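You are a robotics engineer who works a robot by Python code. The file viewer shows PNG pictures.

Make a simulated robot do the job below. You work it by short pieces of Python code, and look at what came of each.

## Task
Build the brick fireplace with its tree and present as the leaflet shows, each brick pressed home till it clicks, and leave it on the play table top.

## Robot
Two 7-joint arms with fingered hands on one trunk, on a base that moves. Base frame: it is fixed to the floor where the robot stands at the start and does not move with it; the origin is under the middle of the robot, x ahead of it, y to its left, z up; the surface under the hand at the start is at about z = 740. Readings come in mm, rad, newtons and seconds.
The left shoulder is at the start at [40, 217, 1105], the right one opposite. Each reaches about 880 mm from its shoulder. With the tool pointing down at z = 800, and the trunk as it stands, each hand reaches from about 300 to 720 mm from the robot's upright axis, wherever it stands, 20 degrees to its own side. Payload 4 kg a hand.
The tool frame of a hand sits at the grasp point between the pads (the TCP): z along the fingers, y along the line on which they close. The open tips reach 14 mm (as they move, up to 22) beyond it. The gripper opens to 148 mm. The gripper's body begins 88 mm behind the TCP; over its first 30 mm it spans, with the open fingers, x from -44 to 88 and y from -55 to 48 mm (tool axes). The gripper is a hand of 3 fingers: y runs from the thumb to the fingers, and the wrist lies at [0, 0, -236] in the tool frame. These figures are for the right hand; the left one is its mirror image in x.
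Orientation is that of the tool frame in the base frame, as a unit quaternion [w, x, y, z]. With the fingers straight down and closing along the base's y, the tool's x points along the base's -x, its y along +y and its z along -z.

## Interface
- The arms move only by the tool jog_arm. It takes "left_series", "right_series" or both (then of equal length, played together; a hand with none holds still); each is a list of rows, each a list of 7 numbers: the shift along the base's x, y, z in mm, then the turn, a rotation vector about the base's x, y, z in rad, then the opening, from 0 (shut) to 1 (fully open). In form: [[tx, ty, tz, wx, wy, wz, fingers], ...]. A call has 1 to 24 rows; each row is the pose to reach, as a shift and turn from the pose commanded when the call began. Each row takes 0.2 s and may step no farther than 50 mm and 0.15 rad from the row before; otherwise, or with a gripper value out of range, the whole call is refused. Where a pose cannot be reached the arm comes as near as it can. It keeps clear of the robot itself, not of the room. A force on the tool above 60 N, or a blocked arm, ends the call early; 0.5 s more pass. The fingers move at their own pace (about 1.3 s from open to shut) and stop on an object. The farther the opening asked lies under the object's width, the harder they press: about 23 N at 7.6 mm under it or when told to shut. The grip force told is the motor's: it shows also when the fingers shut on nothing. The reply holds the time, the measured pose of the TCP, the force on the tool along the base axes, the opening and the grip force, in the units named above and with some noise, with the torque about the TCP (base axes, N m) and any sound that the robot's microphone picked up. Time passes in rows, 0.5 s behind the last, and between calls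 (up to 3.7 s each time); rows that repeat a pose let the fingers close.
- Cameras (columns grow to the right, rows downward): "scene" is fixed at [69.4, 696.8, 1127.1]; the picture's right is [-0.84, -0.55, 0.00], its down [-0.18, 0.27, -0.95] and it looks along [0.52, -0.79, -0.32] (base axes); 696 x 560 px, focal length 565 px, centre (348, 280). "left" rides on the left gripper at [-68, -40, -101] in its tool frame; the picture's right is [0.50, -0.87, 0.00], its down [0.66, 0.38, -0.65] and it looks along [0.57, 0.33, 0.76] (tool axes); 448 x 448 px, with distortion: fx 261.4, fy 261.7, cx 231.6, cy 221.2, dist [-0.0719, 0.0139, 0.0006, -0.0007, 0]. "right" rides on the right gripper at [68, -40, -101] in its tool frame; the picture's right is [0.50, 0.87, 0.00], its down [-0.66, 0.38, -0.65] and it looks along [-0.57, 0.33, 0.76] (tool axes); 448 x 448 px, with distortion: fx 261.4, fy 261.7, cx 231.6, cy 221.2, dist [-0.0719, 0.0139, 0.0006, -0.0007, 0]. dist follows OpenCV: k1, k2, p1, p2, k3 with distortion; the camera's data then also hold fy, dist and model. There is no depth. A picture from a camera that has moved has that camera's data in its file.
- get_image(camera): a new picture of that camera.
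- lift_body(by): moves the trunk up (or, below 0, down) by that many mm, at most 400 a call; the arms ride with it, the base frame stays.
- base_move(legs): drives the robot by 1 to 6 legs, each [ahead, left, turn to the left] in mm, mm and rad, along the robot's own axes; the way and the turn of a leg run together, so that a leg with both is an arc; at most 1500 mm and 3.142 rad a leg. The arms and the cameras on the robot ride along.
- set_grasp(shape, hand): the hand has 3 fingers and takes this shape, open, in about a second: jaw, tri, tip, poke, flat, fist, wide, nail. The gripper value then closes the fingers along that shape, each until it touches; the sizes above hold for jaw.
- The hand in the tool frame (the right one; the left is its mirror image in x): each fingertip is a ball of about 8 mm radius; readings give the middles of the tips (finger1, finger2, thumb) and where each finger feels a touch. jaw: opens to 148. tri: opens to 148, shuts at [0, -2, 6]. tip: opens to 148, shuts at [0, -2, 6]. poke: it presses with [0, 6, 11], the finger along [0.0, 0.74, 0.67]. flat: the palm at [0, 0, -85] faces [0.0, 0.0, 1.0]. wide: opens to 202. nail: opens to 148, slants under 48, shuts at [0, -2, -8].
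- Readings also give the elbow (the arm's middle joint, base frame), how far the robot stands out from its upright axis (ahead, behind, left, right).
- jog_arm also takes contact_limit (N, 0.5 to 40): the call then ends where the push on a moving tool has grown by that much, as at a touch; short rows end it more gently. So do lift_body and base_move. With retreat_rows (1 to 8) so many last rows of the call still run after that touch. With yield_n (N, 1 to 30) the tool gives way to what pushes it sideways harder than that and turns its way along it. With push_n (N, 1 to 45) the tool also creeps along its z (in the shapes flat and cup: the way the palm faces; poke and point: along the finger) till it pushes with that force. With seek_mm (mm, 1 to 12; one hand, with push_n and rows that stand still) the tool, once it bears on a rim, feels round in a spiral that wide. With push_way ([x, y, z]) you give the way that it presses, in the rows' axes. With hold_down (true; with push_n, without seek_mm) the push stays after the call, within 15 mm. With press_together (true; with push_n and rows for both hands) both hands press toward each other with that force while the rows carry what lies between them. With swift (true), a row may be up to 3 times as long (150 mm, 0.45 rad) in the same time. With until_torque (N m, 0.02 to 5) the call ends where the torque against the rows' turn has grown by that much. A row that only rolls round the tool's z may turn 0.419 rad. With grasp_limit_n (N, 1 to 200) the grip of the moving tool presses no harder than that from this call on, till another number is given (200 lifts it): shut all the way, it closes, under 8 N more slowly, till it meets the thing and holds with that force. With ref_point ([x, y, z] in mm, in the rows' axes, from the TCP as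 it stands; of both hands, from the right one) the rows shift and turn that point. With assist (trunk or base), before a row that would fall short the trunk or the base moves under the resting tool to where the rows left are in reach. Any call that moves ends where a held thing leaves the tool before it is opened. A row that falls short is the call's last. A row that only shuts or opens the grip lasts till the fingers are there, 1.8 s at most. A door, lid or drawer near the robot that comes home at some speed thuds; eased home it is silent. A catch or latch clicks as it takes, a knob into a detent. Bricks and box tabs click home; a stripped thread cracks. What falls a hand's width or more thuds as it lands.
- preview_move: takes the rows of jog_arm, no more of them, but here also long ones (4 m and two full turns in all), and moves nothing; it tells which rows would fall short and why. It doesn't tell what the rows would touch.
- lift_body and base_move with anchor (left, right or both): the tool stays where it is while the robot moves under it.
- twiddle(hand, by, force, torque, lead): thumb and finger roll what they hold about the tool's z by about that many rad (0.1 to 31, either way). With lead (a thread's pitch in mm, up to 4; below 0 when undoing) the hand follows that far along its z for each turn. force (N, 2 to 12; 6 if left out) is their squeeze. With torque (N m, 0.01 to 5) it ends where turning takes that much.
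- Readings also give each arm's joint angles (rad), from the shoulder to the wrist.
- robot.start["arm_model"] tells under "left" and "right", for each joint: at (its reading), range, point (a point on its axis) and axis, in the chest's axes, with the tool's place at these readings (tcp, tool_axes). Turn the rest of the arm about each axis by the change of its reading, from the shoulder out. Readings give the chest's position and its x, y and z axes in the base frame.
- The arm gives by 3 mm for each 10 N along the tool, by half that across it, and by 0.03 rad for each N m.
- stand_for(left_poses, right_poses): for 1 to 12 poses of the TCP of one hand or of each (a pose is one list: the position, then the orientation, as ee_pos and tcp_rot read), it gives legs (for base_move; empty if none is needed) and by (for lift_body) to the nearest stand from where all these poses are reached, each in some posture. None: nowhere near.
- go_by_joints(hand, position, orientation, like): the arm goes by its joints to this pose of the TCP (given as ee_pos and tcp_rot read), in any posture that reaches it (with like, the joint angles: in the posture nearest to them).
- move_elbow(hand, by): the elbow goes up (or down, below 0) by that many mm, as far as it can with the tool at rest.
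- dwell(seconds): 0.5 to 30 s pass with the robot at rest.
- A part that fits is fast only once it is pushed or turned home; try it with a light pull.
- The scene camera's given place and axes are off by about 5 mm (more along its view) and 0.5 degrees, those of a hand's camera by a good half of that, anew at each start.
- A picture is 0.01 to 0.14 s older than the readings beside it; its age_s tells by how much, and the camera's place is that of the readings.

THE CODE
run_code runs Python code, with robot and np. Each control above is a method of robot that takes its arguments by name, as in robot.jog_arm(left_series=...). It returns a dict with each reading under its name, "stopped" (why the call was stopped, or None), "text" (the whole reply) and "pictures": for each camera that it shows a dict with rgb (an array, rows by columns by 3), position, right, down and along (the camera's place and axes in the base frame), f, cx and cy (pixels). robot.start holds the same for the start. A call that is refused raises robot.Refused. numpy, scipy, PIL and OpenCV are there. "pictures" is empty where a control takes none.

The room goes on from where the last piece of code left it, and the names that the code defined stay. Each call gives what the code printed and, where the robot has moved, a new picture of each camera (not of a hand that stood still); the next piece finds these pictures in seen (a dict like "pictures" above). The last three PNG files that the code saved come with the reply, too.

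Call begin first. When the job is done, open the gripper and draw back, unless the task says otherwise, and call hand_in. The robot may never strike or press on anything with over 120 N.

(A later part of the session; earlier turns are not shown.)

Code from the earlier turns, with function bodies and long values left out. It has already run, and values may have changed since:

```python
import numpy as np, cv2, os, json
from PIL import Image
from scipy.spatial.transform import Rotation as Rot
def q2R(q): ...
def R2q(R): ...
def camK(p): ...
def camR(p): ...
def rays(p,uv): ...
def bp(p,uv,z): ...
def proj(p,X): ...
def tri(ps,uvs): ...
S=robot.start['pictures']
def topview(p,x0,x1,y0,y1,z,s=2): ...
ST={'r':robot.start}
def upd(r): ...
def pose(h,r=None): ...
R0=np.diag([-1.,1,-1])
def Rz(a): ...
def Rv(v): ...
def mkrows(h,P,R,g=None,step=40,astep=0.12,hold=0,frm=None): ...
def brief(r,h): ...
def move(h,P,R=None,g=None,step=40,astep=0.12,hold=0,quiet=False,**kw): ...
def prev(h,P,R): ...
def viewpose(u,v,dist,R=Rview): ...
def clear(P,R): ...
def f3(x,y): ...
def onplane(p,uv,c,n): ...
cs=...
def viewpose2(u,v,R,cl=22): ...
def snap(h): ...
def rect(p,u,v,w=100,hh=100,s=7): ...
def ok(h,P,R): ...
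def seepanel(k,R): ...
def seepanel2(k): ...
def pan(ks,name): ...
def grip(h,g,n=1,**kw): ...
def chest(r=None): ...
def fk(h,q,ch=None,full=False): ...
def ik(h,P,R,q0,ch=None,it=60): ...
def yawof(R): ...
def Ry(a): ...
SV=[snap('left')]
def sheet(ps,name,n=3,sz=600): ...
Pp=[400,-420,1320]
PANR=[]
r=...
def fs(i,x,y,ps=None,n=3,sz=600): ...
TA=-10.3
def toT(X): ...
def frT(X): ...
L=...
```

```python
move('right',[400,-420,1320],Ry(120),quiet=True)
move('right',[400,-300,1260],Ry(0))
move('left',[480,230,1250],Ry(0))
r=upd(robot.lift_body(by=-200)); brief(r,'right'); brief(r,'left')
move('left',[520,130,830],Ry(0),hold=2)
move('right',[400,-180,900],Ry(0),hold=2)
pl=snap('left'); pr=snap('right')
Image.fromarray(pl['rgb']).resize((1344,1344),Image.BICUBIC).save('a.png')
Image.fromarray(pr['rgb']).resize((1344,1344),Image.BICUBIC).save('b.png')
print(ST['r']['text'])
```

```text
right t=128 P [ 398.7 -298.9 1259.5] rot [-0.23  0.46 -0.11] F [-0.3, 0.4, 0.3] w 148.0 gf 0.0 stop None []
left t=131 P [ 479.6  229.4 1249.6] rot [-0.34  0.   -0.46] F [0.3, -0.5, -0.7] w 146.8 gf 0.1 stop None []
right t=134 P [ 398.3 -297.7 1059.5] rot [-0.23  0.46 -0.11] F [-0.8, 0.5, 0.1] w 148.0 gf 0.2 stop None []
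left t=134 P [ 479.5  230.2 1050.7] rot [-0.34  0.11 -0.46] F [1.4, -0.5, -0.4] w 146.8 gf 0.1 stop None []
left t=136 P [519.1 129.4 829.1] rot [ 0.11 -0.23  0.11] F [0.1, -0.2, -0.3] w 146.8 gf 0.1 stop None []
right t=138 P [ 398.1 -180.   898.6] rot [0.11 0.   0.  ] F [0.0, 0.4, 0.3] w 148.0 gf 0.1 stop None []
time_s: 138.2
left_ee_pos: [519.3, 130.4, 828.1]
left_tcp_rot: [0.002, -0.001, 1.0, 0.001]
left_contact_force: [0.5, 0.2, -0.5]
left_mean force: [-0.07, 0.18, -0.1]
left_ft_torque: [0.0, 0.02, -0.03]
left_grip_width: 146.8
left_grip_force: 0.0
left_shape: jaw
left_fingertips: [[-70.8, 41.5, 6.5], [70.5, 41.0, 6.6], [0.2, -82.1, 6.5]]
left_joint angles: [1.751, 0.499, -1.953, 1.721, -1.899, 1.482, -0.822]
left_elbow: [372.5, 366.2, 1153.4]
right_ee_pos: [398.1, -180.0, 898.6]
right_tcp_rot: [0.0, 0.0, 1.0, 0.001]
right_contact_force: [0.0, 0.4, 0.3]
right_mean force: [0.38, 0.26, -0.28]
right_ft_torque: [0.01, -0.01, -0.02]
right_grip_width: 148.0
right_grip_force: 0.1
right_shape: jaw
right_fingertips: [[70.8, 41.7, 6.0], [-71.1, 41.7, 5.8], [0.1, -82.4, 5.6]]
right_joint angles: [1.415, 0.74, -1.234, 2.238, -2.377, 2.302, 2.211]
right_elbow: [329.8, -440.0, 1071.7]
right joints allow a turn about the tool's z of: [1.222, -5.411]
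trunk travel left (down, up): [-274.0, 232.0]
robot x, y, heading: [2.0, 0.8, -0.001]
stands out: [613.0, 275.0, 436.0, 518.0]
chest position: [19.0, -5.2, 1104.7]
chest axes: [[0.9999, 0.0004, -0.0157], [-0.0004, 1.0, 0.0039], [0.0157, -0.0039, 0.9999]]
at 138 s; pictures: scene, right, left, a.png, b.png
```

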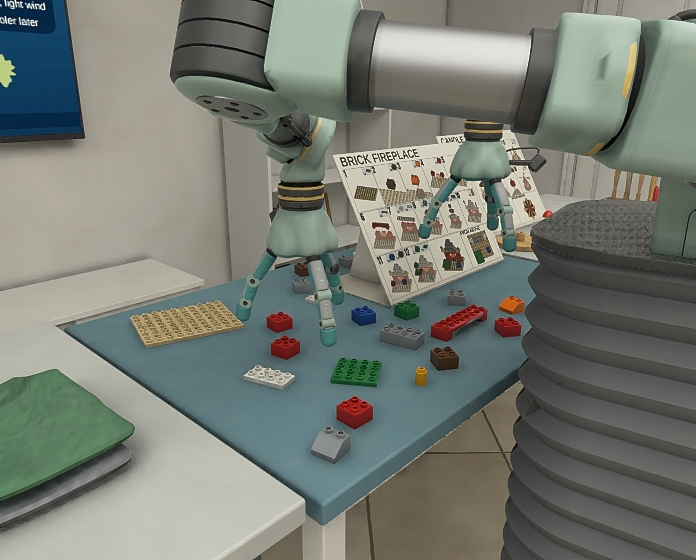

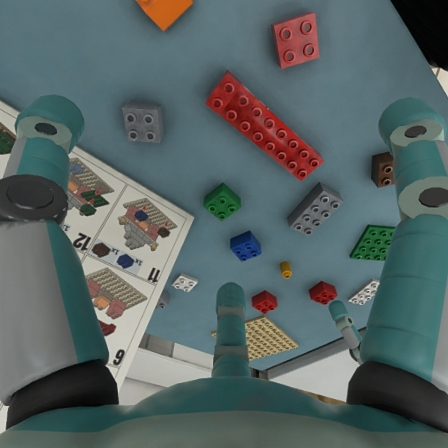

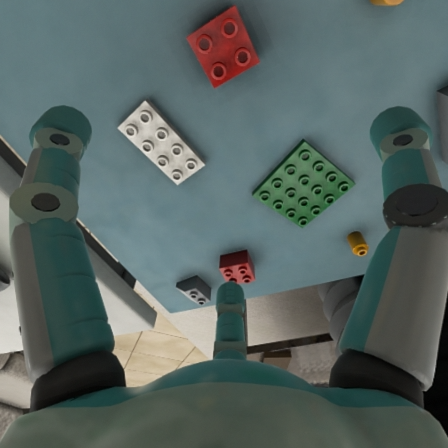

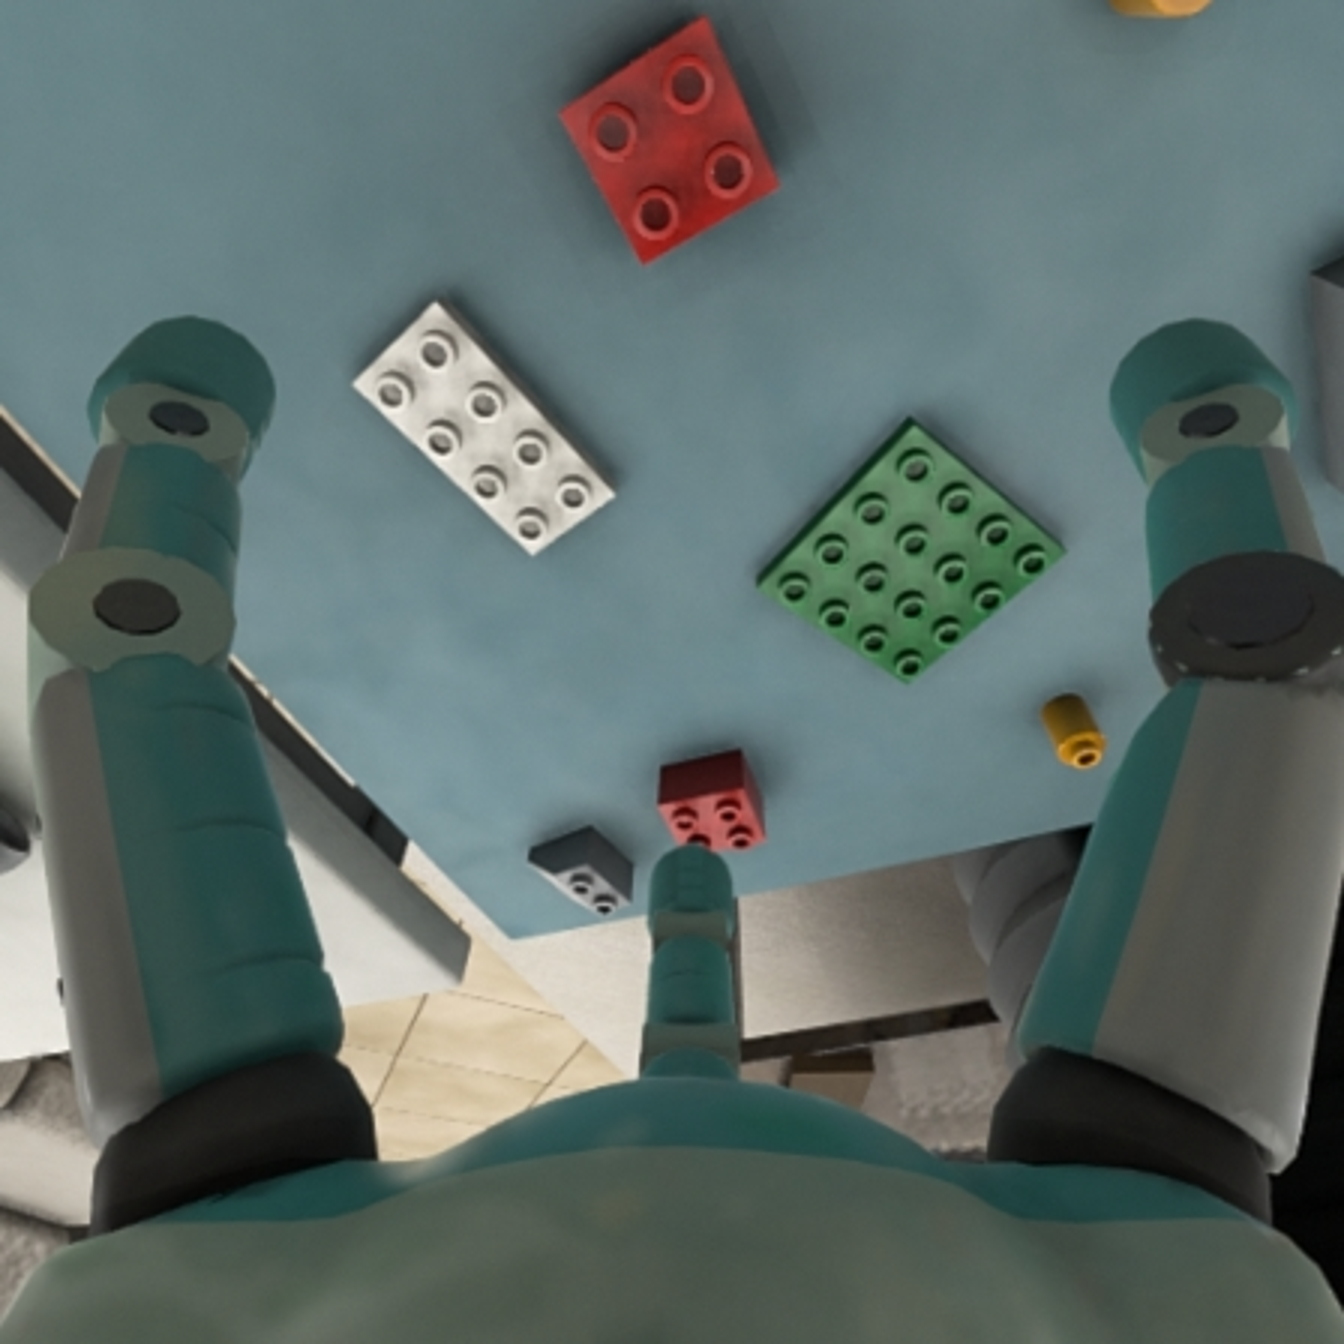

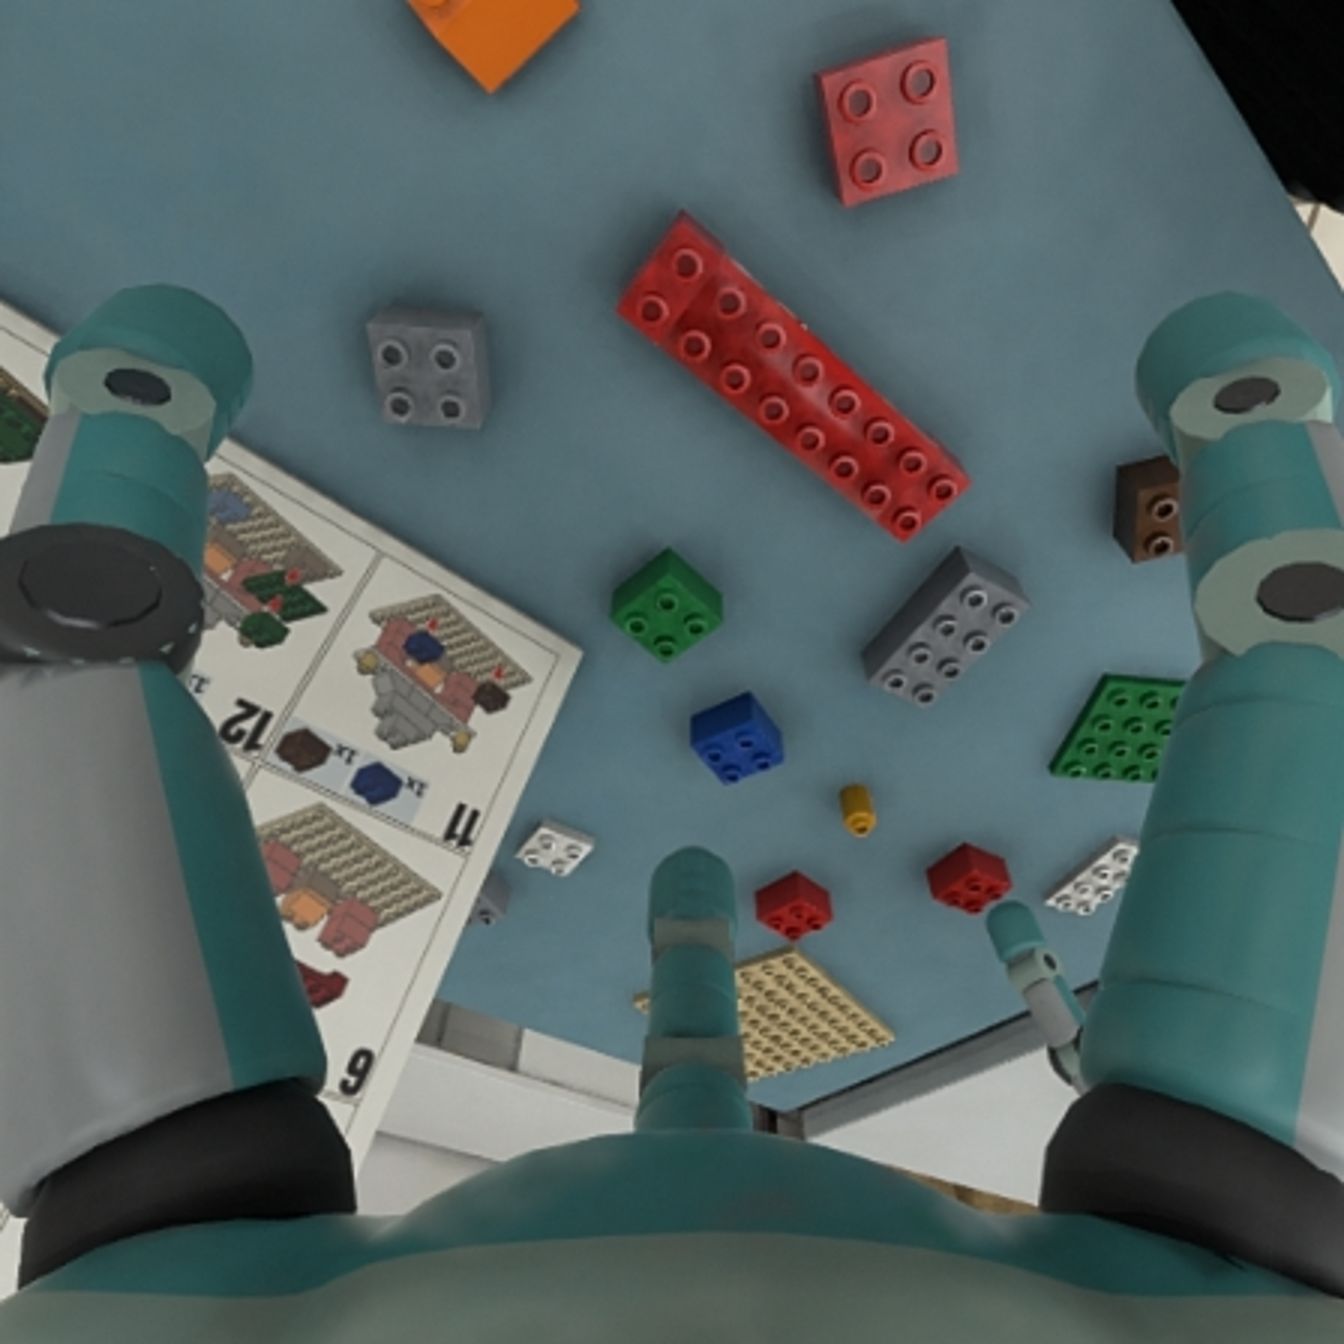

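```python
for i in range(5):
    g=robot.get_image(camera='left'); p=g['pictures']['left']; print(p['position'].tolist(),p['right'].tolist(),p['along'].tolist())
print(g['text'],g['taken'])
for i in range(4):
    r=upd(robot.dwell(seconds=0.5)); p=snap('left'); P,R=pose('left'); print(r['left_ee_pos'],r['left_tcp_rot'],r['left_joint angles'],R.T@(p['position']-P),r['pictures'].keys())
r=grip('left',1.0); p=r['pictures'].get('left'); print(r['pictures'].keys())
if p: 
    P,R=pose('left'); print(R.T@(p['position']-P),(R.T@camR(p)).round(4).tolist())
for h in ['left','right']:
    p=S[h]; P,R=pose(h,robot.start); print(R.T@(p['position']-P),(R.T@camR(p)).round(4).tolist())
```

```text
[587.4, 90.5, 930.4] [-0.4989, -0.8667, -0.0039] [-0.5637, 0.3278, -0.7582]
[587.4, 90.5, 930.4] [-0.4989, -0.8667, -0.0039] [-0.5637, 0.3278, -0.7582]
[587.4, 90.5, 930.4] [-0.4989, -0.8667, -0.0039] [-0.5637, 0.3278, -0.7582]
[587.4, 90.5, 930.4] [-0.4989, -0.8667, -0.0039] [-0.5637, 0.3278, -0.7582]
[587.4, 90.5, 930.4] [-0.4989, -0.8667, -0.0039] [-0.5637, 0.3278, -0.7582]
taken 
[519.4, 130.4, 828.0] [0.002, -0.001, 1.0, 0.001] [1.751, 0.499, -1.953, 1.721, -1.899, 1.482, -0.822] [ -68.43  -39.73 -102.11] dict_keys([])
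[519.4, 130.5, 828.0] [0.002, -0.001, 1.0, 0.001] [1.751, 0.499, -1.953, 1.721, -1.899, 1.482, -0.822] [ -68.43  -39.83 -102.11] dict_keys([])
[519.4, 130.4, 828.0] [0.002, -0.001, 1.0, 0.001] [1.751, 0.499, -1.953, 1.721, -1.899, 1.482, -0.822] [ -68.43  -39.73 -102.11] dict_keys([])
[519.4, 130.4, 828.0] [0.002, -0.001, 1.0, 0.001] [1.751, 0.499, -1.953, 1.721, -1.899, 1.482, -0.822] [ -68.43  -39.73 -102.11] dict_keys([])
dict_keys([])
[ -68.78  -38.86 -102.24] [[0.498, 0.6551, 0.5681], [-0.8672, 0.3773, 0.3251], [-0.0013, -0.6546, 0.756]]
[  69.4   -39.7  -101.42] [[0.499, -0.6557, -0.5665], [0.8666, 0.3773, 0.3266], [-0.0004, -0.6539, 0.7565]]
at 141 s; pictures: scene
```

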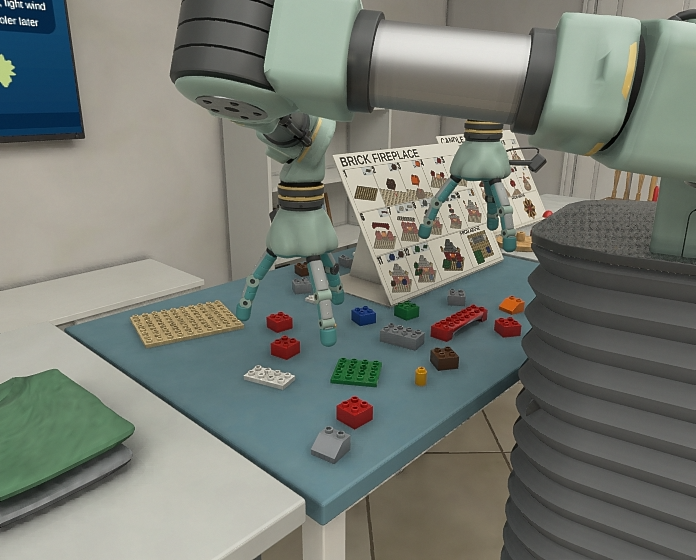

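```python
def look(h,n=1):
    ps=[snap(h) for i in range(n)]
    p=dict(ps[-1]); 
    if n>1: p['rgb']=np.mean([q['rgb'] for q in ps],0).round().astype(np.uint8)
    p['tool']=pose(h); p['h']=h; p['tips']=np.array(ST['r'][h+'_fingertips']); return p
CAL={'left':[],'right':[]}
move('right',[380,-330,960],Ry(0),quiet=True)
views=[([520,130,830],0,(0,0)),([500,130,800],-45,(0,0)),([500,110,800],40,(0,0)),([480,110,860],80,(10,0)),([480,120,800],120,(0,0)),([470,130,830],160,(0,10)),([490,120,800],200,(0,0)),([480,100,900],170,(-12,0)),([500,120,810],140,(0,-14)),([560,130,800],90,(0,0)),([450,110,795],60,(0,0)),([480,120,900],10,(0,14))]
for P,yw,t in views:
    R=Rv(np.radians([t[0],t[1],0]))@Ry(yw)
    if ok('left',P,R):
        move('left',P,R,hold=3,quiet=True); CAL['left'].append(look('left'))
move('left',[450,330,950],Ry(60))
sheet(CAL['left'],'a.png',4,448)
for p in CAL['left']:
    P,R=p['tool']; print(R.T@(p['position']-P),(R.T@camR(p))[:,2].round(4).tolist())
```

```text
left t=168 P [449.4 330.8 949.5] rot [ 0.    0.   60.26] F [0.4, 0.1, -0.2] w 146.8 gf 0.1 stop None []
[ -69.43  -40.83 -103.3 ] [0.5673, 0.3261, 0.7562]
[ -68.83  -37.1  -101.3 ] [0.5654, 0.3268, 0.7574]
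[ -69.44  -41.4  -100.48] [0.566, 0.3248, 0.7577]
[ -68.24  -40.64 -102.61] [0.5675, 0.3251, 0.7564]
[ -67.56  -40.43 -101.56] [0.5649, 0.3261, 0.758]
[ -67.32  -37.26 -101.03] [0.5673, 0.3284, 0.7552]
[ -68.48  -39.05 -103.8 ] [0.5667, 0.3256, 0.7568]
[ -68.06  -38.69 -102.94] [0.5661, 0.3259, 0.7572]
[ -68.03  -40.16 -100.22] [0.5657, 0.3268, 0.7571]
[ -68.77  -40.74 -101.74] [0.5647, 0.3268, 0.7578]
[ -68.26  -39.81 -101.4 ] [0.5651, 0.3275, 0.7573]
[ -68.41  -38.83 -103.17] [0.5672, 0.3264, 0.7561]
at 169 s; pictures: scene, right, left, a.png
```

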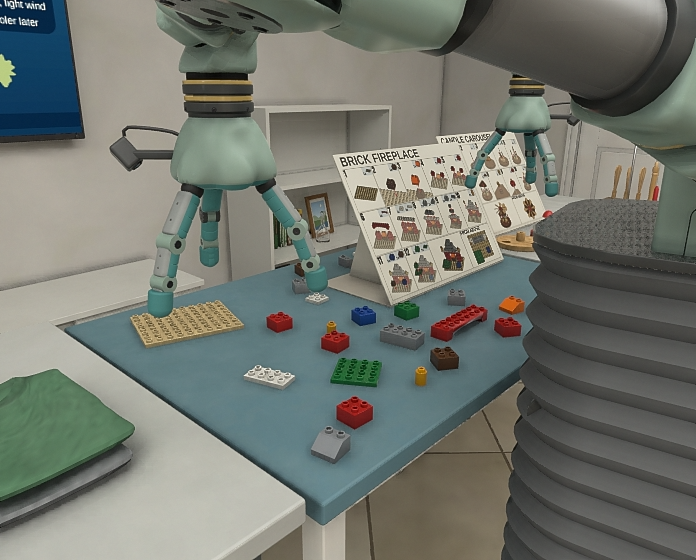

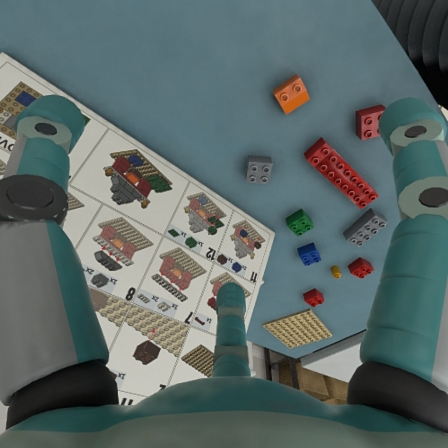

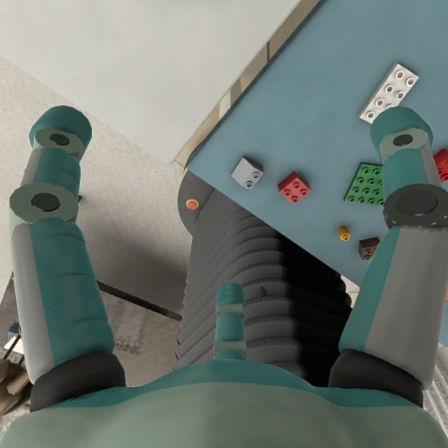

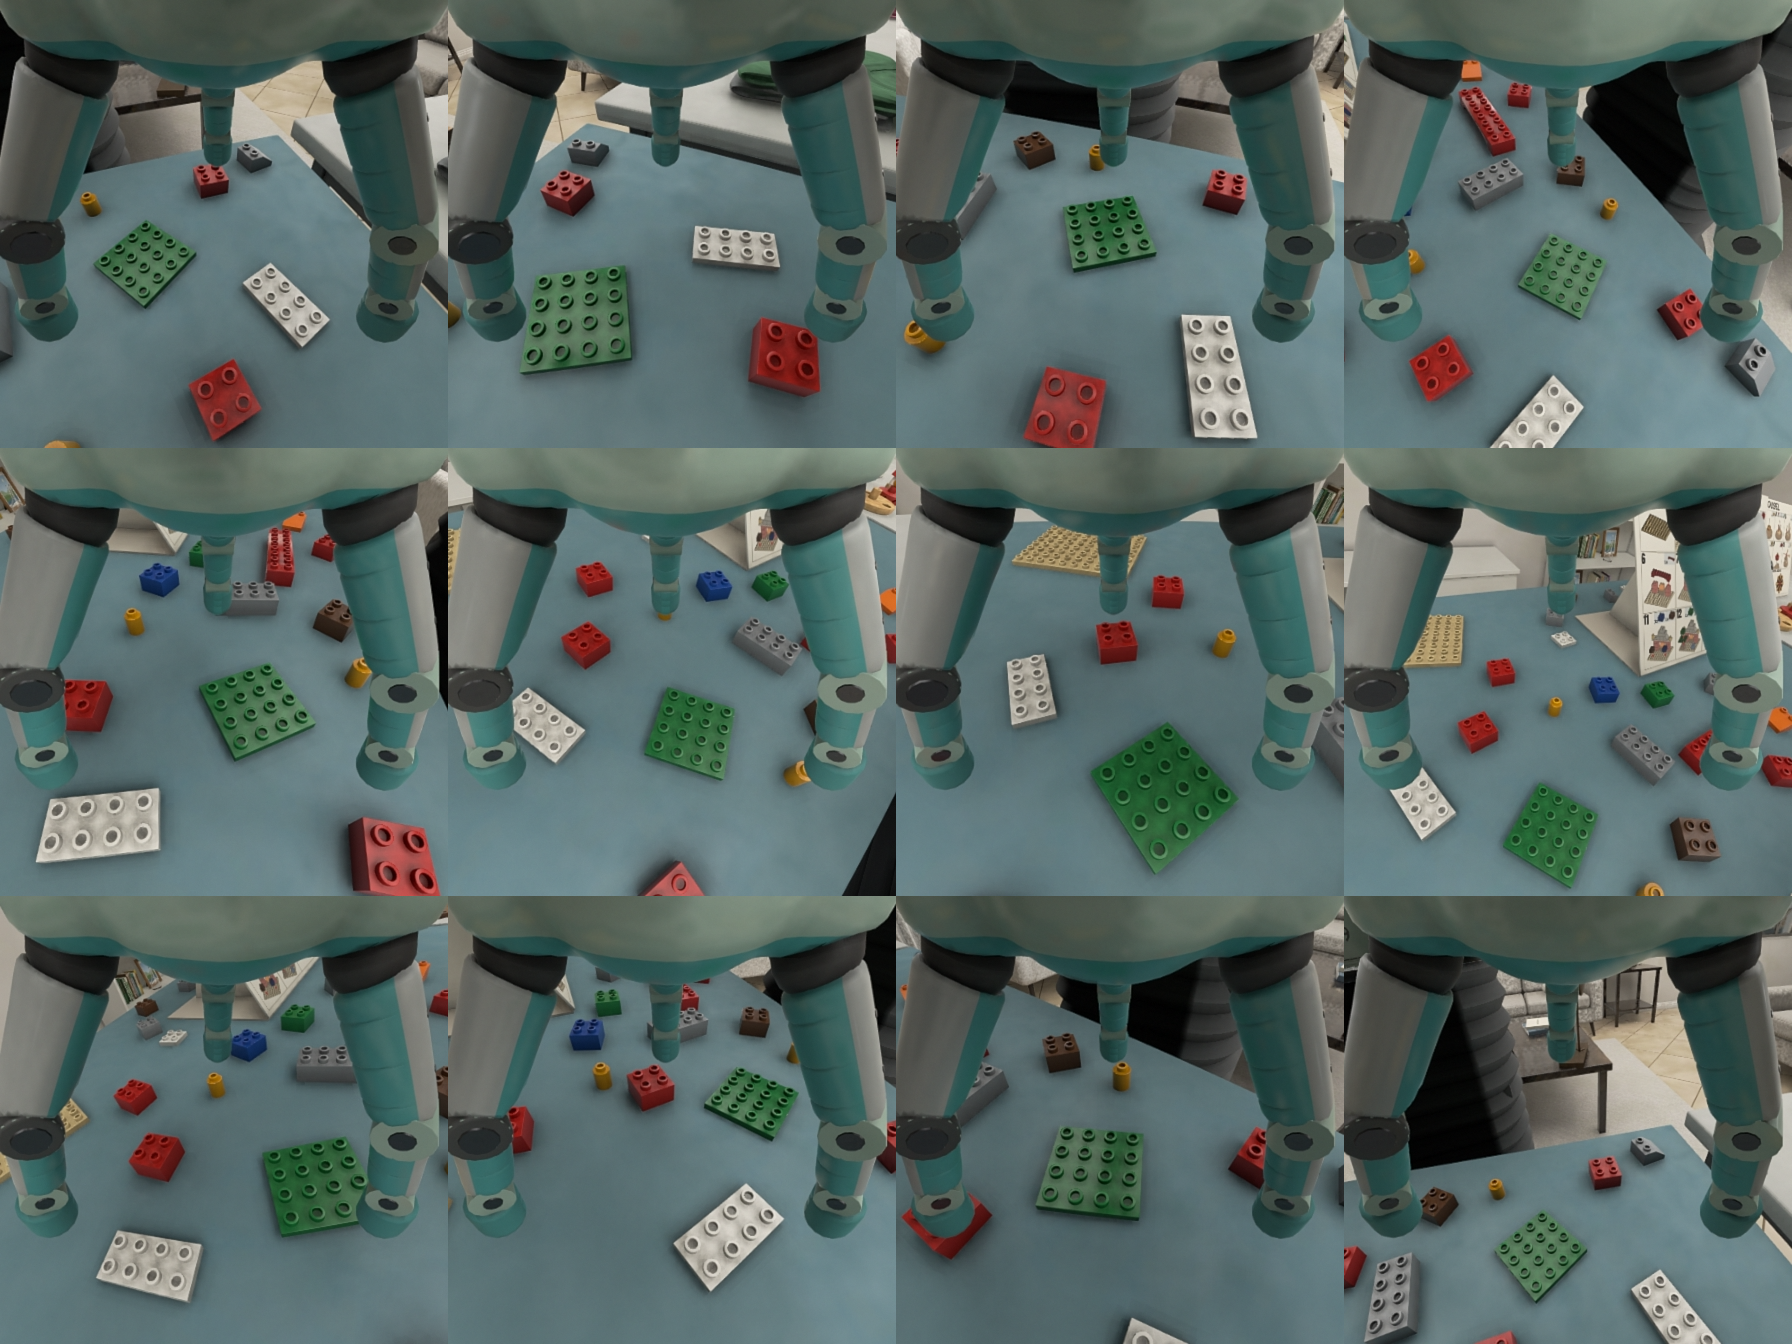

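```python
move('right',[400,-60,930],Ry(0),quiet=True)
views=[([430,-30,840],0,(0,0)),([430,0,805],-40,(0,0)),([440,0,805],40,(0,0)),([450,20,860],80,(10,0)),([460,20,805],120,(0,0)),([470,30,830],160,(0,10)),([470,20,805],200,(0,0)),([460,20,900],170,(-12,0)),([470,20,815],140,(0,-14)),([480,40,805],90,(0,0)),([420,40,800],60,(0,0)),([430,0,900],10,(0,14))]
for P,yw,t in views:
    R=Rv(np.radians([t[0],t[1],0]))@Ry(yw)
    if ok('right',P,R):
        move('right',P,R,hold=3,quiet=True); CAL['right'].append(look('right'))
move('right',[400,-200,950],Ry(20))
sheet(CAL['right'],'a.png',4,448)
for p in CAL['right']:
    P,R=p['tool']; print(R.T@(p['position']-P),(R.T@camR(p))[:,2].round(4).tolist())
```

```text
right t=198 P [ 400.3 -201.5  948.6] rot [-0.23  0.   20.04] F [0.1, 1.3, -0.4] w 148.0 gf 0.0 stop None []
[  68.5   -37.99 -103.08] [-0.5677, 0.3263, 0.7558]
[  69.7   -38.91 -101.72] [-0.5656, 0.3264, 0.7573]
[  69.89  -39.5  -100.09] [-0.5669, 0.3258, 0.7567]
[  68.49  -38.29 -102.78] [-0.5666, 0.3239, 0.7577]
[  68.84  -40.14 -100.28] [-0.5663, 0.3289, 0.7557]
[  67.35  -38.81 -102.  ] [-0.5677, 0.3284, 0.7549]
[  67.76  -37.42 -102.36] [-0.5681, 0.3271, 0.7552]
[  67.78  -40.3  -102.01] [-0.5657, 0.3258, 0.7575]
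[  69.34  -39.17 -103.29] [-0.5654, 0.3281, 0.7568]
[  69.11  -41.72 -101.42] [-0.5674, 0.3281, 0.7553]
[  68.12  -40.59 -103.28] [-0.566, 0.3285, 0.7562]
[  69.71  -39.66 -102.29] [-0.5675, 0.3239, 0.757]
at 198 s; pictures: scene, right, a.png
```

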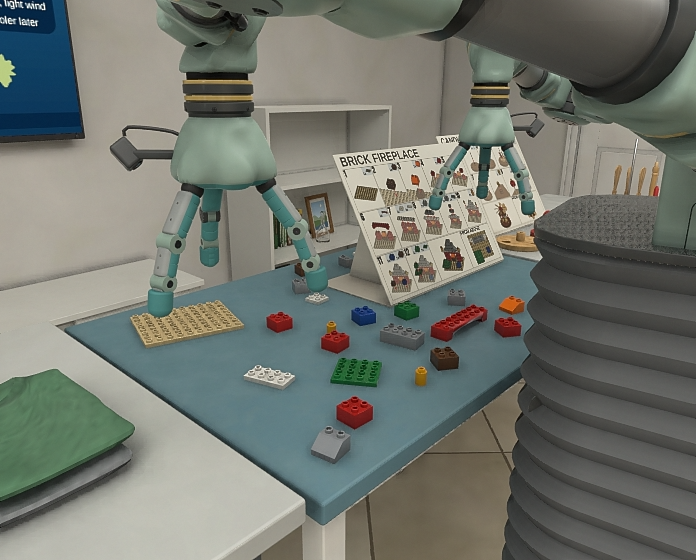

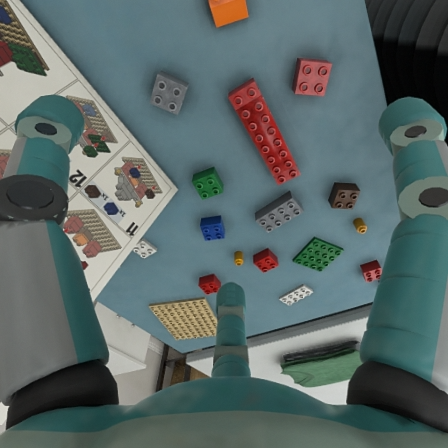

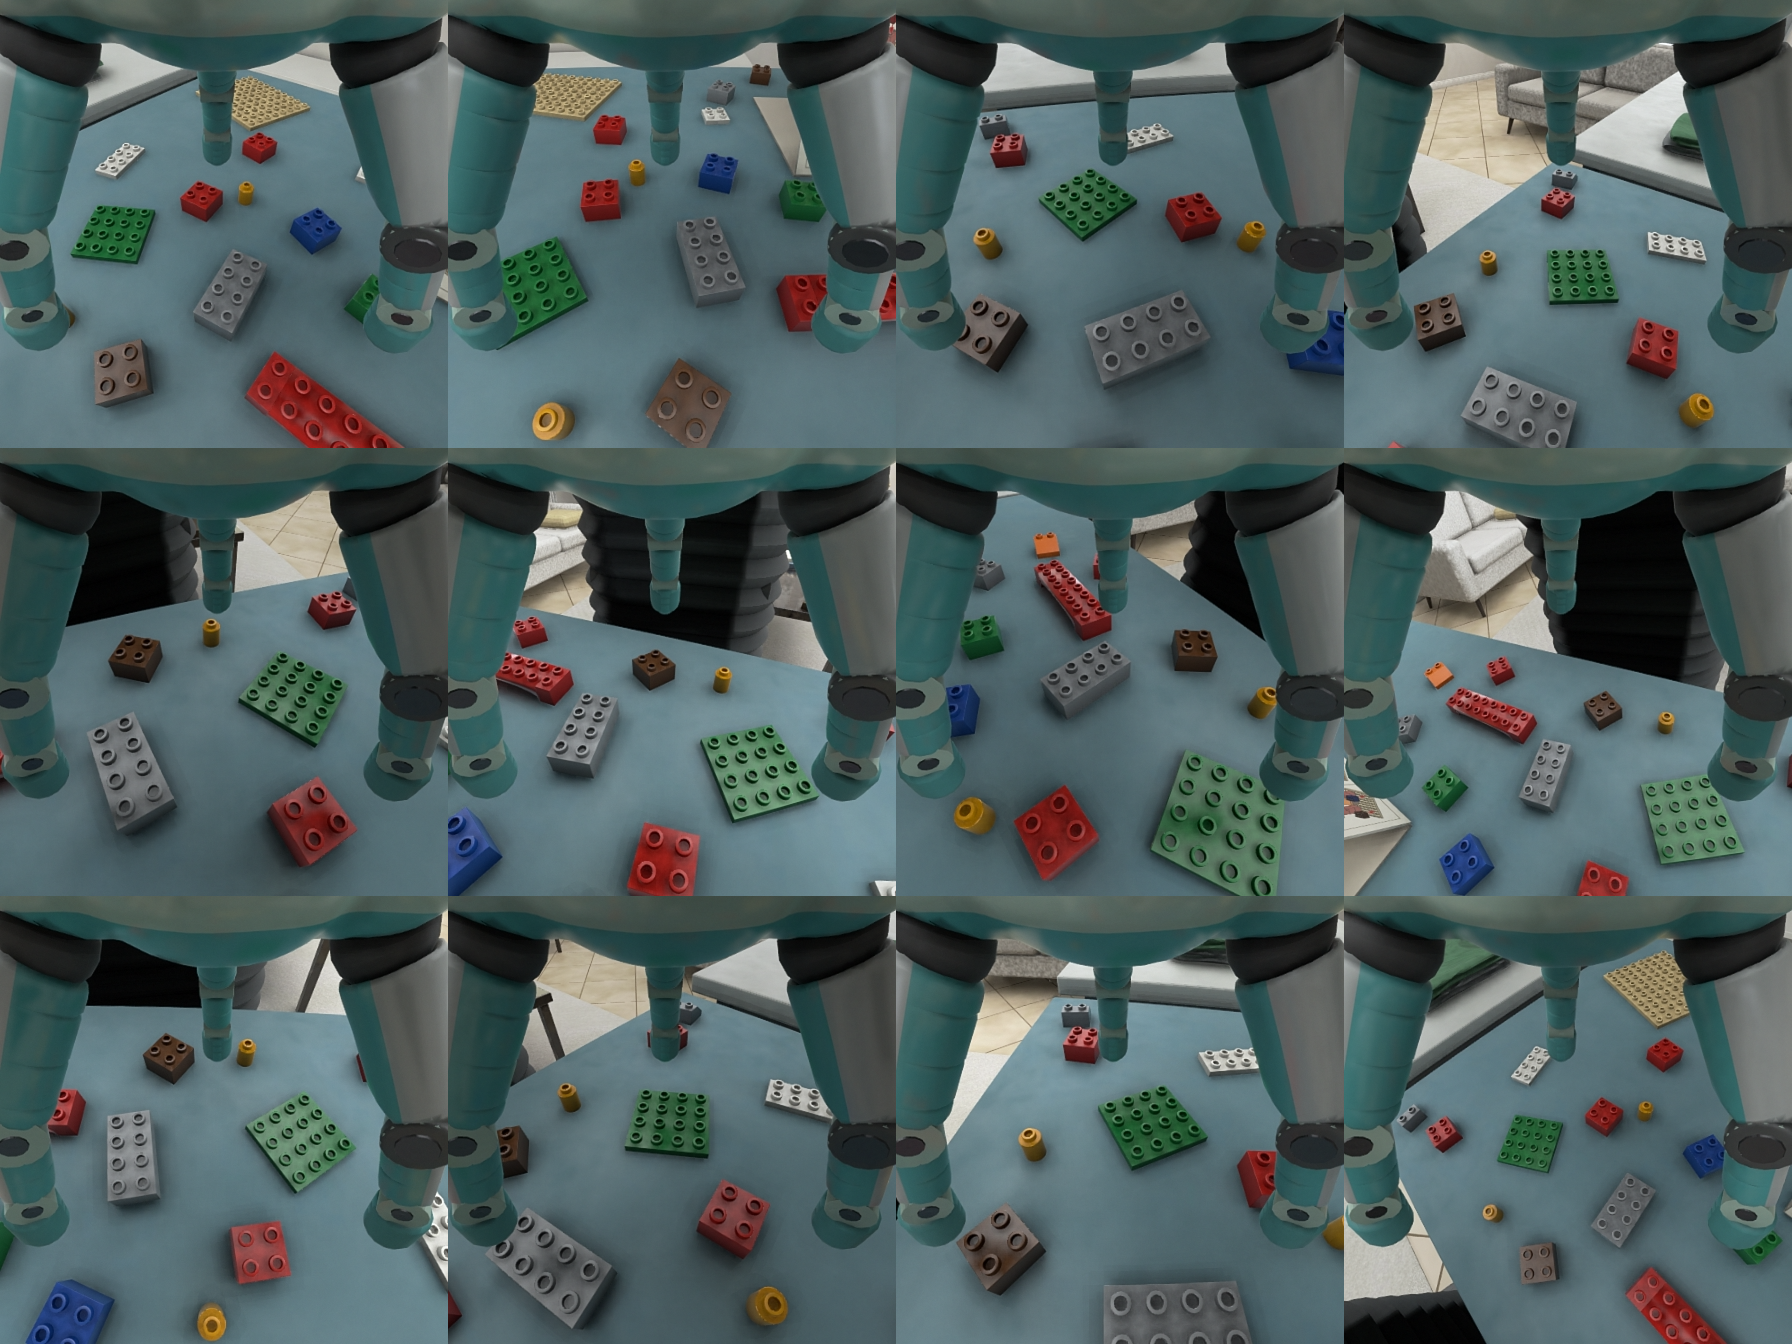

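```python
def tv(p,c,z,half=45,s=6):
    return topview(p,c[0]-half,c[0]+half,c[1]-half,c[1]+half,z,s)
ims=[tv(p,(450,90),751,55,4) for p in CAL['left'][:8]]+[tv(p,(450,90),751,55,4) for p in CAL['right'][2:6]]
Image.fromarray(np.vstack([np.hstack(ims[i:i+4]) for i in (0,4,8)])).save('a.png')
Image.fromarray(np.hstack([cv2.resize(CAL['left'][1]['rgb'][::-1,::-1][210:410,200:400],(900,900),interpolation=cv2.INTER_CUBIC),cv2.resize(CAL['left'][1]['rgb'][::-1,::-1][210:410,30:230],(900,900),interpolation=cv2.INTER_CUBIC)])).save('b.png')
for p in CAL['left']: print(p['tool'][0],np.degrees(Rot.from_matrix(p['tool'][1]@Ry(yawof(p['tool'][1])).T).as_rotvec()))
```

```text
[519.1 130.6 829.1] [ 0.11 -0.23 -0.  ]
[499.6 128.  801.1] [0.13 0.32 0.  ]
[501.4 111.3 801.6] [ 0.4 -0.1 -0. ]
[480.9 109.3 859. ] [ 9.67 -0.27  0.  ]
[479.  121.9 799.1] [-0.04  0.16  0.  ]
[470.  129.8 830.9] [ 0.13 10.   -0.  ]
[490.3 120.4 798.4] [-0.09 -0.13  0.  ]
[478.3  98.  901.4] [-11.97   0.11  -0.  ]
[500.  119.4 811. ] [  0.04 -13.84   0.  ]
[559.8 129.3 800.9] [-0.24 -0.08  0.  ]
[451.9 111.4 793. ] [0. 0. 0.]
[481.1 120.9 900. ] [-0.02 13.83  0.  ]
at 198 s; pictures: a.png, b.png
```

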